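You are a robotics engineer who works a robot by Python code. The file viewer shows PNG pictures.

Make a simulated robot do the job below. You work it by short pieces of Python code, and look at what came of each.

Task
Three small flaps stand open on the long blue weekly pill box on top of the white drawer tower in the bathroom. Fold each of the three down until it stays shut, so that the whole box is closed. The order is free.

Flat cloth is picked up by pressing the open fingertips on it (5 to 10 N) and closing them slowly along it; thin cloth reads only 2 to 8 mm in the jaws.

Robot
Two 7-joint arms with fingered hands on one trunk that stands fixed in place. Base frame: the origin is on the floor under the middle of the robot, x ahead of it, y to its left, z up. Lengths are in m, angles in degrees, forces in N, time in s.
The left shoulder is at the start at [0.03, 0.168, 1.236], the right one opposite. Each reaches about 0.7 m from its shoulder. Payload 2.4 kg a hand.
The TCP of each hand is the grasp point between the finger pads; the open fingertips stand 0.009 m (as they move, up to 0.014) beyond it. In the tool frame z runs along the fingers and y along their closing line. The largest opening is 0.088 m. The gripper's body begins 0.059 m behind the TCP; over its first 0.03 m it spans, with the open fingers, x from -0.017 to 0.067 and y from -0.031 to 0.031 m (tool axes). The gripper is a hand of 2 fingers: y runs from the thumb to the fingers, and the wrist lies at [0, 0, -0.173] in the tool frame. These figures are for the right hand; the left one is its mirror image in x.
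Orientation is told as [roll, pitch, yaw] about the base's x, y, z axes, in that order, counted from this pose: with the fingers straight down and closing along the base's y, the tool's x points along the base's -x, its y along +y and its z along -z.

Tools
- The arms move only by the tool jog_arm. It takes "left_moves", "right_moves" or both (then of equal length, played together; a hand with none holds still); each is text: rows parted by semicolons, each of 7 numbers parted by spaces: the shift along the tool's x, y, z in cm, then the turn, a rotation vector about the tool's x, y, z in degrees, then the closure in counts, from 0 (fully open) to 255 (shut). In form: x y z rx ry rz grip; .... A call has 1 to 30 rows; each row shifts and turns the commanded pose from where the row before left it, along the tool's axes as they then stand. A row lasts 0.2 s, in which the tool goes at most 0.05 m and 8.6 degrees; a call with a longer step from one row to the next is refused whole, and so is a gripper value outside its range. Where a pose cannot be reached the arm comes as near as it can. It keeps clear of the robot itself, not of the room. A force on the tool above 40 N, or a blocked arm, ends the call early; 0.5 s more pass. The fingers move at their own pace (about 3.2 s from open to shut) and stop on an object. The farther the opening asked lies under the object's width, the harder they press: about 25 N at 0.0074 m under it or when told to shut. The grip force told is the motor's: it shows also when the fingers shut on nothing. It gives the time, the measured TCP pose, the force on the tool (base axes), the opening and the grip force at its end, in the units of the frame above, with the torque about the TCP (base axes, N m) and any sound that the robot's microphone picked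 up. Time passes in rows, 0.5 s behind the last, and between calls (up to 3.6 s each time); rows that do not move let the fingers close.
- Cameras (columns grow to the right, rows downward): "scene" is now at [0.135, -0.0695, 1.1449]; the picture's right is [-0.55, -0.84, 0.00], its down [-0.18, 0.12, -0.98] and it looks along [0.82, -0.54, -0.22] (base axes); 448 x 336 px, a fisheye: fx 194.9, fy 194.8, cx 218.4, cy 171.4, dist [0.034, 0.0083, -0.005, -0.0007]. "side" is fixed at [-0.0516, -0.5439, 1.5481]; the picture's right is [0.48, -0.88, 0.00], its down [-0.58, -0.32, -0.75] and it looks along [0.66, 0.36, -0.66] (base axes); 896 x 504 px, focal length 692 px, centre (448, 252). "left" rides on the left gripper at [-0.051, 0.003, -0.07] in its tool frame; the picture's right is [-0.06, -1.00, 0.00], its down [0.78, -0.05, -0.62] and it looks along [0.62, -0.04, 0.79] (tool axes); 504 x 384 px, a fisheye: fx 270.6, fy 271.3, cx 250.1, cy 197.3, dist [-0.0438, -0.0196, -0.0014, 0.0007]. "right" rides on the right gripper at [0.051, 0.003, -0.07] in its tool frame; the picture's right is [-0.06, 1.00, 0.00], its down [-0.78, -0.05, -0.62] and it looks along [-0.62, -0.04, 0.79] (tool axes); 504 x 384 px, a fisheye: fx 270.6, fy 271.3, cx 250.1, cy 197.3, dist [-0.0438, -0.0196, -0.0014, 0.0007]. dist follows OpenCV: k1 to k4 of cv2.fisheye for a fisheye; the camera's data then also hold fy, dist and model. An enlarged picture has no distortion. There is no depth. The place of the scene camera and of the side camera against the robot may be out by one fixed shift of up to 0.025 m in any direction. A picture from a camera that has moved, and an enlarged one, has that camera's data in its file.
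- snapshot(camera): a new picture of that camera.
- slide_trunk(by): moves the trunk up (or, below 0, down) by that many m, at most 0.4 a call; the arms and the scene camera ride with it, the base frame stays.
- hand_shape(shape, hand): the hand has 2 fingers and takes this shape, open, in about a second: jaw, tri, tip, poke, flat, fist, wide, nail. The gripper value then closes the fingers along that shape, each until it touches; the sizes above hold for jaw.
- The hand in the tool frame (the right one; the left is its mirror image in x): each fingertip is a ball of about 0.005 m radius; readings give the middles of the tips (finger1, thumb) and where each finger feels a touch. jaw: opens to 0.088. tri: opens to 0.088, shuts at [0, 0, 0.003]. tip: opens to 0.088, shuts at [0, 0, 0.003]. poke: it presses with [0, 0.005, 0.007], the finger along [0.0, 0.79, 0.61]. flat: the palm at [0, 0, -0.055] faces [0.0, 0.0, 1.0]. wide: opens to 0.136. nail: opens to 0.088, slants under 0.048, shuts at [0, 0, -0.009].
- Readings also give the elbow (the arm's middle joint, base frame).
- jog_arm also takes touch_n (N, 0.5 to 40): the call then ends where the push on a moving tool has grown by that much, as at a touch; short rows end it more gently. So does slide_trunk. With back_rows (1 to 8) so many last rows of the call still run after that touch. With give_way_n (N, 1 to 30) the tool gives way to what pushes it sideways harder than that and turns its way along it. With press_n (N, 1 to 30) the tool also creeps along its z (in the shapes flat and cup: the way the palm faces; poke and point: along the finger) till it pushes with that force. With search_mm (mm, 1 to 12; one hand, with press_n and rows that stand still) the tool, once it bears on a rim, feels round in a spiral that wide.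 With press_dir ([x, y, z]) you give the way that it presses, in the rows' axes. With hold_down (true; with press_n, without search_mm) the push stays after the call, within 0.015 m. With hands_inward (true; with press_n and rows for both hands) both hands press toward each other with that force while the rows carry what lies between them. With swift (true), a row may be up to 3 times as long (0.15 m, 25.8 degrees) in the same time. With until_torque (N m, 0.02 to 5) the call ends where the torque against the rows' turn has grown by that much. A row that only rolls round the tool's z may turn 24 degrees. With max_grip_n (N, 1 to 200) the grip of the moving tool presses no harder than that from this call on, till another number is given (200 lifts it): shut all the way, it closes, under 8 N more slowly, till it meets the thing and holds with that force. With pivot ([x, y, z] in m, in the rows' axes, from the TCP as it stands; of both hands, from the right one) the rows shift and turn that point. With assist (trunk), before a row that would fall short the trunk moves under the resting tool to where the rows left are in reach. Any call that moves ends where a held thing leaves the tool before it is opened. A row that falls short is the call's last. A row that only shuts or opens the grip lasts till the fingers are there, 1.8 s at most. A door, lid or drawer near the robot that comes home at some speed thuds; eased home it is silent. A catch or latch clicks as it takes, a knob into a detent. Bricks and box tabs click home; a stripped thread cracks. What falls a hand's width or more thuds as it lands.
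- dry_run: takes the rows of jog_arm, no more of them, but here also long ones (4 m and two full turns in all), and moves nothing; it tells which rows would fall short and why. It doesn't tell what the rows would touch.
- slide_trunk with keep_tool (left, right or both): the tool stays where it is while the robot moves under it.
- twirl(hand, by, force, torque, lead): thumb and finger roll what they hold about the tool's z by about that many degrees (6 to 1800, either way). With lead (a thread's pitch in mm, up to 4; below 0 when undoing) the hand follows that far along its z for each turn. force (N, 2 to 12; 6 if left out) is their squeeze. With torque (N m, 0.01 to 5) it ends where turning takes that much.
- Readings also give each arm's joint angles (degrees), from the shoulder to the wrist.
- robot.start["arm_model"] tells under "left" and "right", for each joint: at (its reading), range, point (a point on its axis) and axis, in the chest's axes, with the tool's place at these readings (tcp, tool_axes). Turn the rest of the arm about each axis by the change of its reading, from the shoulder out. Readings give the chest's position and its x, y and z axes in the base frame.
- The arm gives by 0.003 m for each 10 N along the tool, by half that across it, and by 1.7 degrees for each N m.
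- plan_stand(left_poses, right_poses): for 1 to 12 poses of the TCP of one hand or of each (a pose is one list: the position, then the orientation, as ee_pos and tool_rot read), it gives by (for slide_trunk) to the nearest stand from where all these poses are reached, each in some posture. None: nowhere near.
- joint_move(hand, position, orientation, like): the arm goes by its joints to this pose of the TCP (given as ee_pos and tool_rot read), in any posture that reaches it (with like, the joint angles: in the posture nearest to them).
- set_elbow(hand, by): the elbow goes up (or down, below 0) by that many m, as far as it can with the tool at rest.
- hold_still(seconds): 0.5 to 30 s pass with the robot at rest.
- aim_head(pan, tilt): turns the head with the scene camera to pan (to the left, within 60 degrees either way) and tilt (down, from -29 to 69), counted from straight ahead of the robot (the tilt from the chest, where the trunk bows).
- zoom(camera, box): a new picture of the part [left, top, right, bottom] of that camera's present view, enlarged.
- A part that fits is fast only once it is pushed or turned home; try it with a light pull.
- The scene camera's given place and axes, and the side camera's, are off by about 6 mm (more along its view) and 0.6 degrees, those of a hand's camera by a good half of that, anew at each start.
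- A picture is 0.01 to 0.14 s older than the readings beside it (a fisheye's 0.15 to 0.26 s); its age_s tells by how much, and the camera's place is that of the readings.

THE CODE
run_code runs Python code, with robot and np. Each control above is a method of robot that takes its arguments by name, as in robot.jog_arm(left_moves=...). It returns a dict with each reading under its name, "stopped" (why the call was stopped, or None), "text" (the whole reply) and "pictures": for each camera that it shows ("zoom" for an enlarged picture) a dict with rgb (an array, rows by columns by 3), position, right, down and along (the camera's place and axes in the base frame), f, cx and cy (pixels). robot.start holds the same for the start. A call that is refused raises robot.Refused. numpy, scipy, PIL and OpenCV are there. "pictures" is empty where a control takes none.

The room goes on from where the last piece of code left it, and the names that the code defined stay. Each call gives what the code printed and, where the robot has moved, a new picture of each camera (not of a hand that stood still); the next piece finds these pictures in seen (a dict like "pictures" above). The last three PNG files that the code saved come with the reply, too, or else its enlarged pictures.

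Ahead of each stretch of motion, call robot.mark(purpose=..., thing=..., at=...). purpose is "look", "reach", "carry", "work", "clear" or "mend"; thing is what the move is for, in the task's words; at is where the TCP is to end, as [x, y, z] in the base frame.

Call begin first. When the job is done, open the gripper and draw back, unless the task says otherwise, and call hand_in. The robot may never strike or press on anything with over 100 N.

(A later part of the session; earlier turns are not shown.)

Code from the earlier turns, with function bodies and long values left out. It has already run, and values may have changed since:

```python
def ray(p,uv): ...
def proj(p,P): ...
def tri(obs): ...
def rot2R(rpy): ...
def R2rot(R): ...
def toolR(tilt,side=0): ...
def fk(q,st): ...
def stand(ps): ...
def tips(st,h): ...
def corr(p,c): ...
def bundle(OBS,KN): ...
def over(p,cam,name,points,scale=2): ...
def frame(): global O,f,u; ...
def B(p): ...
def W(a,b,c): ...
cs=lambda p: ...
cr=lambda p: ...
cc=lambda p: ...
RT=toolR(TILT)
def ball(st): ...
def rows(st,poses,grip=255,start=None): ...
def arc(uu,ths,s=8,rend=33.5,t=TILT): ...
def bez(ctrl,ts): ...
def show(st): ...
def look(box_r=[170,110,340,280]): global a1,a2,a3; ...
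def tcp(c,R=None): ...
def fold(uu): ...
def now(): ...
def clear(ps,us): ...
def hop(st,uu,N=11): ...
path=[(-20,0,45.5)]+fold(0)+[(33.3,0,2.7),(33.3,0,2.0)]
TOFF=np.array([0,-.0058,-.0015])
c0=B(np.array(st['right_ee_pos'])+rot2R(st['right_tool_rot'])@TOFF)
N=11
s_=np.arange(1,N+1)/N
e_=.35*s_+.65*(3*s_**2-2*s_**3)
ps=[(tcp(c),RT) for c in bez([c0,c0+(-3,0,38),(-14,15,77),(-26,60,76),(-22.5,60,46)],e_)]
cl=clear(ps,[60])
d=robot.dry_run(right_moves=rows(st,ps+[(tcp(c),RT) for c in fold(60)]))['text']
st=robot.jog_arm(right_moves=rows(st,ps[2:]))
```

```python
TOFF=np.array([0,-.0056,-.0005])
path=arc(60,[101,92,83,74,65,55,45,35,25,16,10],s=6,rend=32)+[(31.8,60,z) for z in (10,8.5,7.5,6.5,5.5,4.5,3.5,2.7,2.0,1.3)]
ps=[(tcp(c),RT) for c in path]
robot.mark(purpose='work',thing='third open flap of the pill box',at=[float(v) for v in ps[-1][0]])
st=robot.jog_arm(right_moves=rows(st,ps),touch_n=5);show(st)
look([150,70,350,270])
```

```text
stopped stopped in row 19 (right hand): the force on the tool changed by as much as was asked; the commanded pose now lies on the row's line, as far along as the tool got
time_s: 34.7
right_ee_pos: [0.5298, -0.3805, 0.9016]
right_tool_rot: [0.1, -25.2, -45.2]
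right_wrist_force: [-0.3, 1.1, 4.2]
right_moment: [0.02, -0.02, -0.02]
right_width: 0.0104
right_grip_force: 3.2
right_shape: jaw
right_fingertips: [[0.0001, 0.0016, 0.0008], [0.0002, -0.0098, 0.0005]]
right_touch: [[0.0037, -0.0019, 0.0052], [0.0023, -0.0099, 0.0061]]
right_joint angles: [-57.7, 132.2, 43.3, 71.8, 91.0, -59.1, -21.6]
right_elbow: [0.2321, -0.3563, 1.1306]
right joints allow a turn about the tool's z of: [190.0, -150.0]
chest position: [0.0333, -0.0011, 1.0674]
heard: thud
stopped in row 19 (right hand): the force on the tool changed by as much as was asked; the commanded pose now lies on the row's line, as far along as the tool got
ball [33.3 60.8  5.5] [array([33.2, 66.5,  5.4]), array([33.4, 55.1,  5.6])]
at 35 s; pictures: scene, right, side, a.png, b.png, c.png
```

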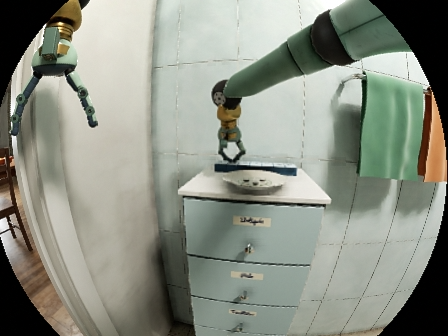

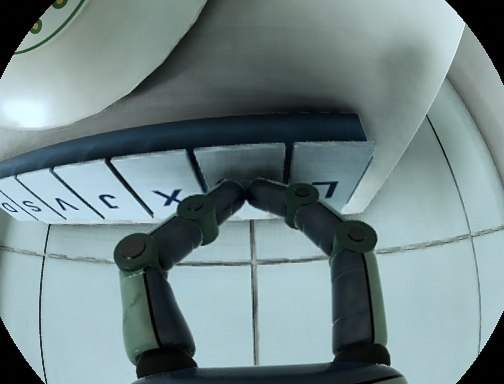

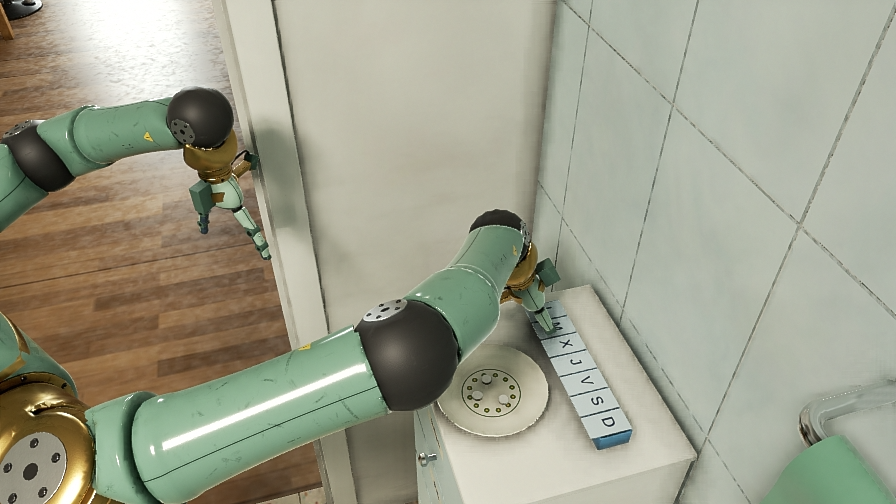

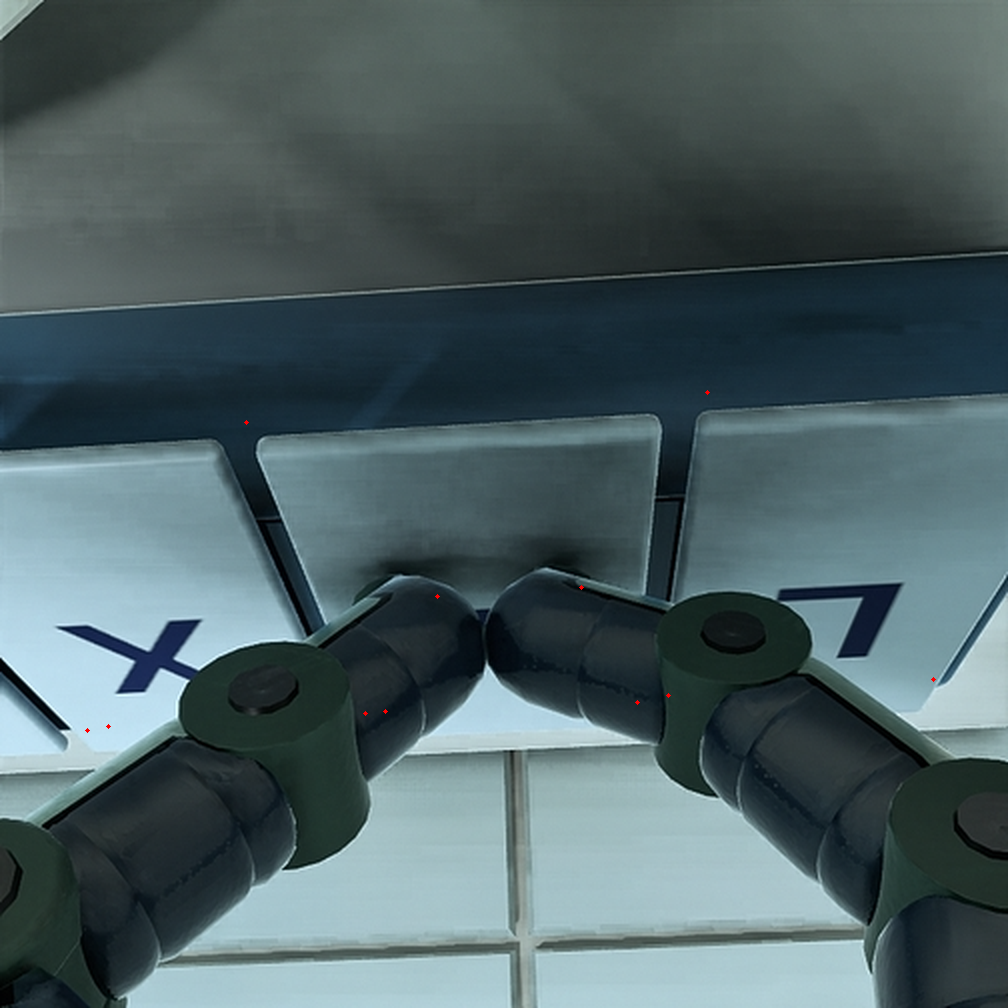

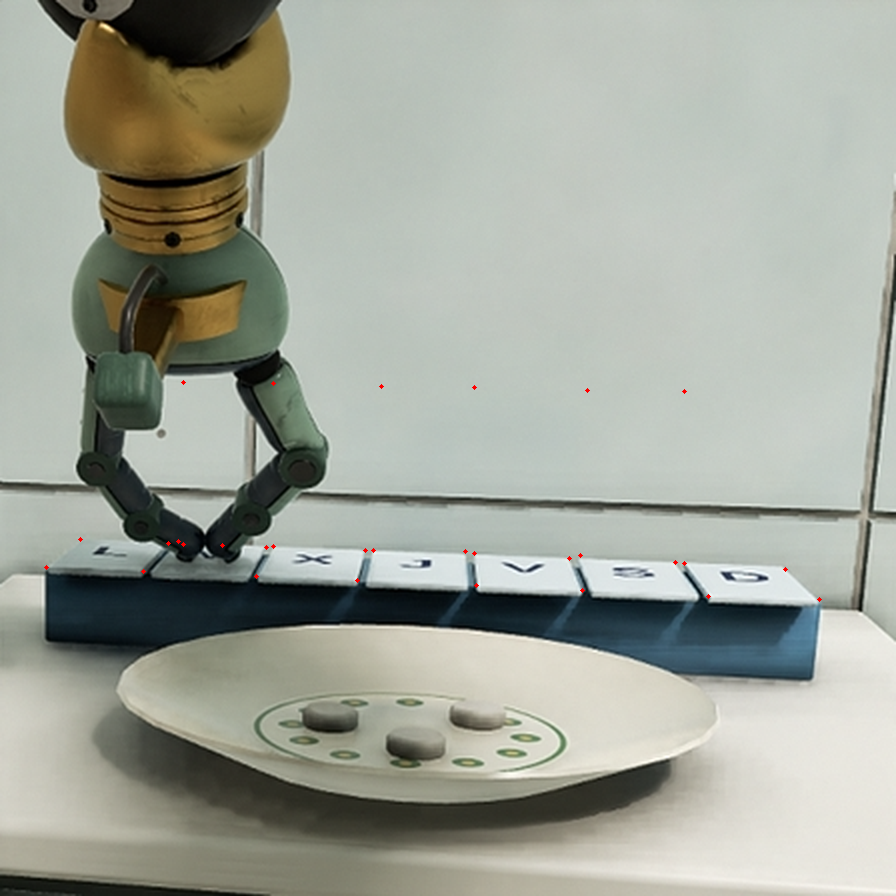

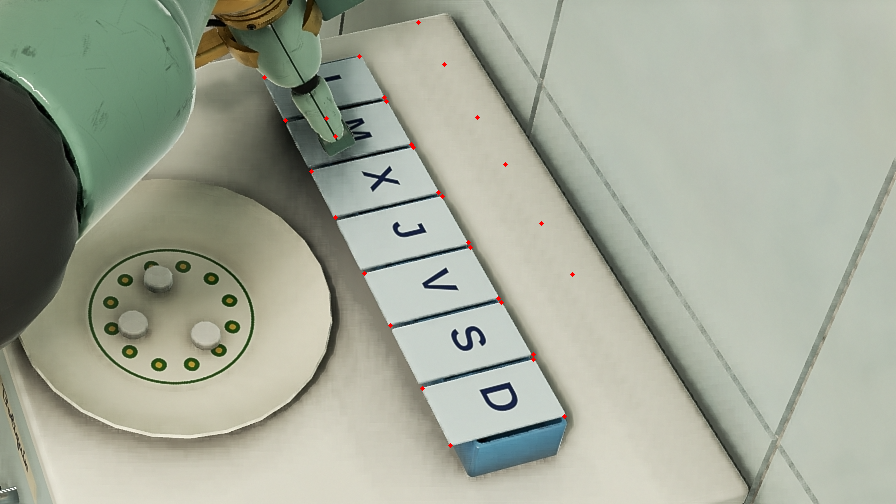

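```python
c0=B(np.array(st['right_ee_pos'])+rot2R(st['right_tool_rot'])@TOFF)
N=12;s_=np.arange(1,N+1)/N;e_=.5*s_+.5*(3*s_**2-2*s_**3)
ps=[(tcp(c),RT) for c in bez([c0,c0+(0,0,75),(120,20,115)],e_)]
d=robot.dry_run(right_moves=rows(st,ps,grip=0))['text'];print(d)
assert d.startswith('every row')
robot.mark(purpose='clear',thing='pill box',at=[float(v) for v in ps[-1][0]])
st=robot.jog_arm(right_moves=rows(st,ps,grip=0));show(st)
robot.zoom(camera='scene',box=[210,130,302,205]);robot.zoom(camera='side',box=[500,280,680,460]);robot.zoom(camera='right',box=[95,110,380,270])
```

```text
every row is in reach
right fingertips at the last pose, as now bent (base frame): [[0.443, -0.347, 1.008], [0.435, -0.355, 1.009]]
stopped None
time_s: 37.6
right_ee_pos: [0.4428, -0.3481, 1.0108]
right_tool_rot: [0.1, -24.7, -45.1]
right_wrist_force: [0.2, 0.1, 0.5]
right_moment: [-0.03, 0.01, 0.0]
right_width: 0.0869
right_grip_force: 0.1
right_shape: jaw
right_fingertips: [[0.0011, 0.0483, 0.0029], [0.0005, -0.0489, 0.0027]]
right_joint angles: [-29.7, 120.4, 40.9, 100.0, 89.6, -79.8, -13.4]
right_elbow: [0.1581, -0.3921, 1.171]
right joints allow a turn about the tool's z of: [180.0, -150.0]
chest position: [0.0333, -0.0016, 1.0674]
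ball [117.3  25.8 112.4] [array([117.6,  74.4, 112.3]), array([117. , -22.8, 112.6])]
at 38 s; pictures: scene, right, side, 133_zoom.png, 134_zoom.png, 135_zoom.png
```

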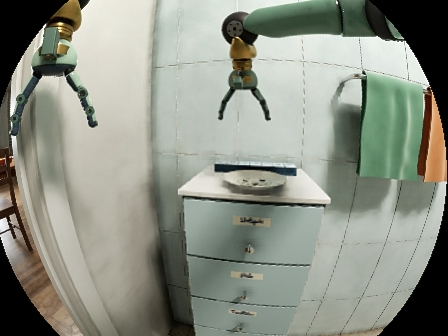

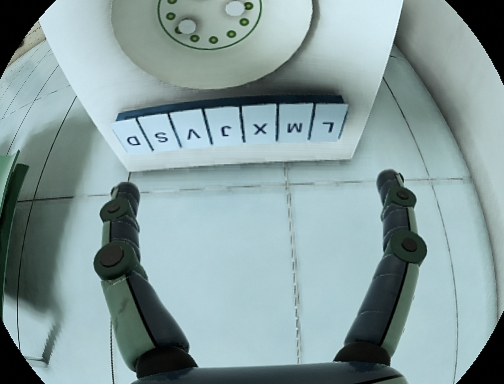

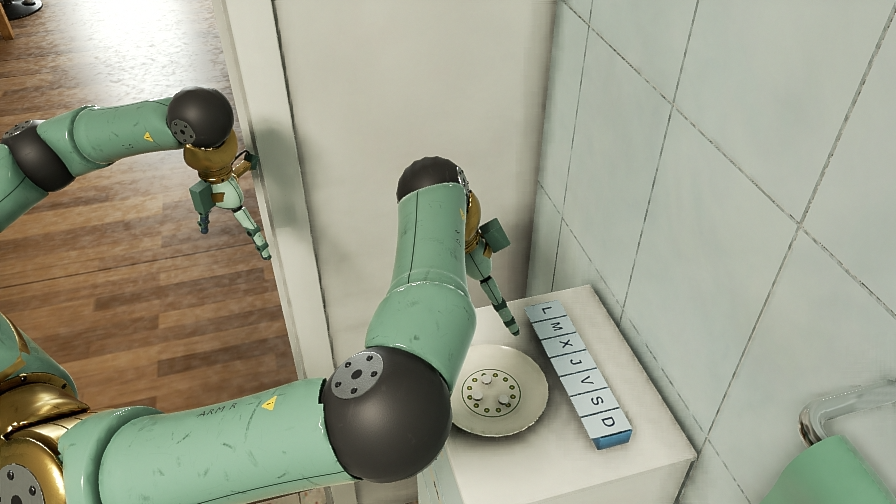

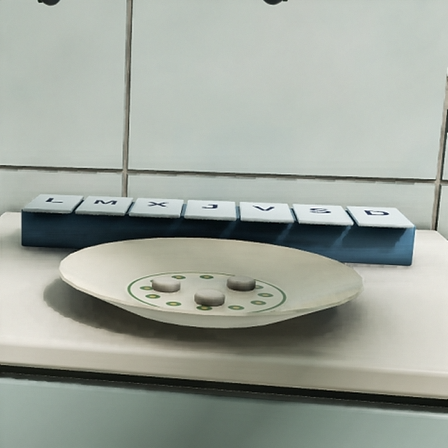

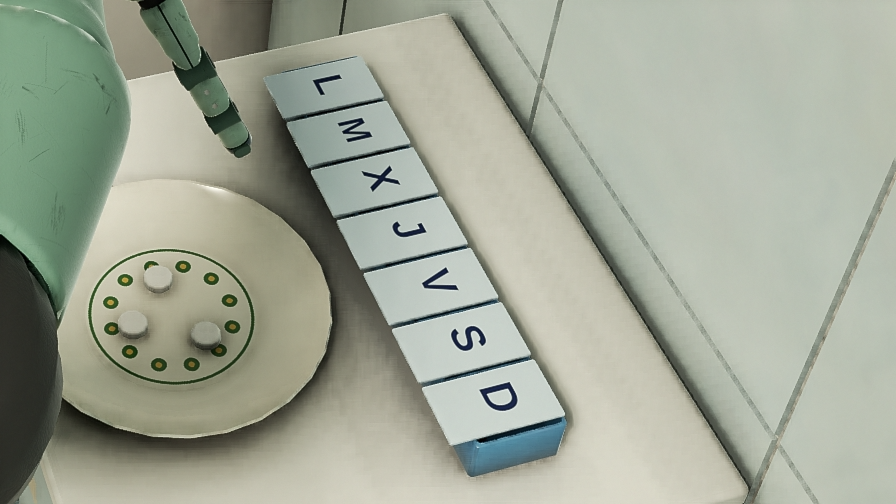

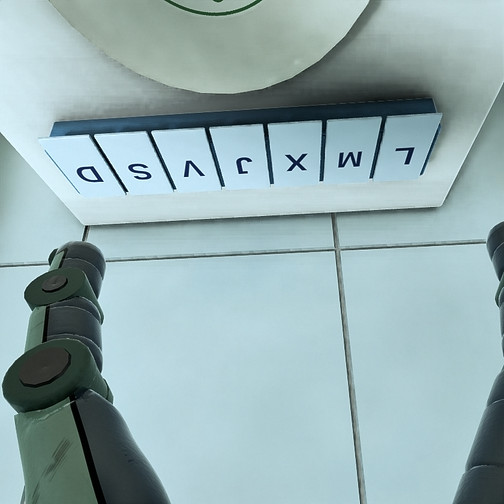

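Request:
hand_in()

```text
Handed in.
```

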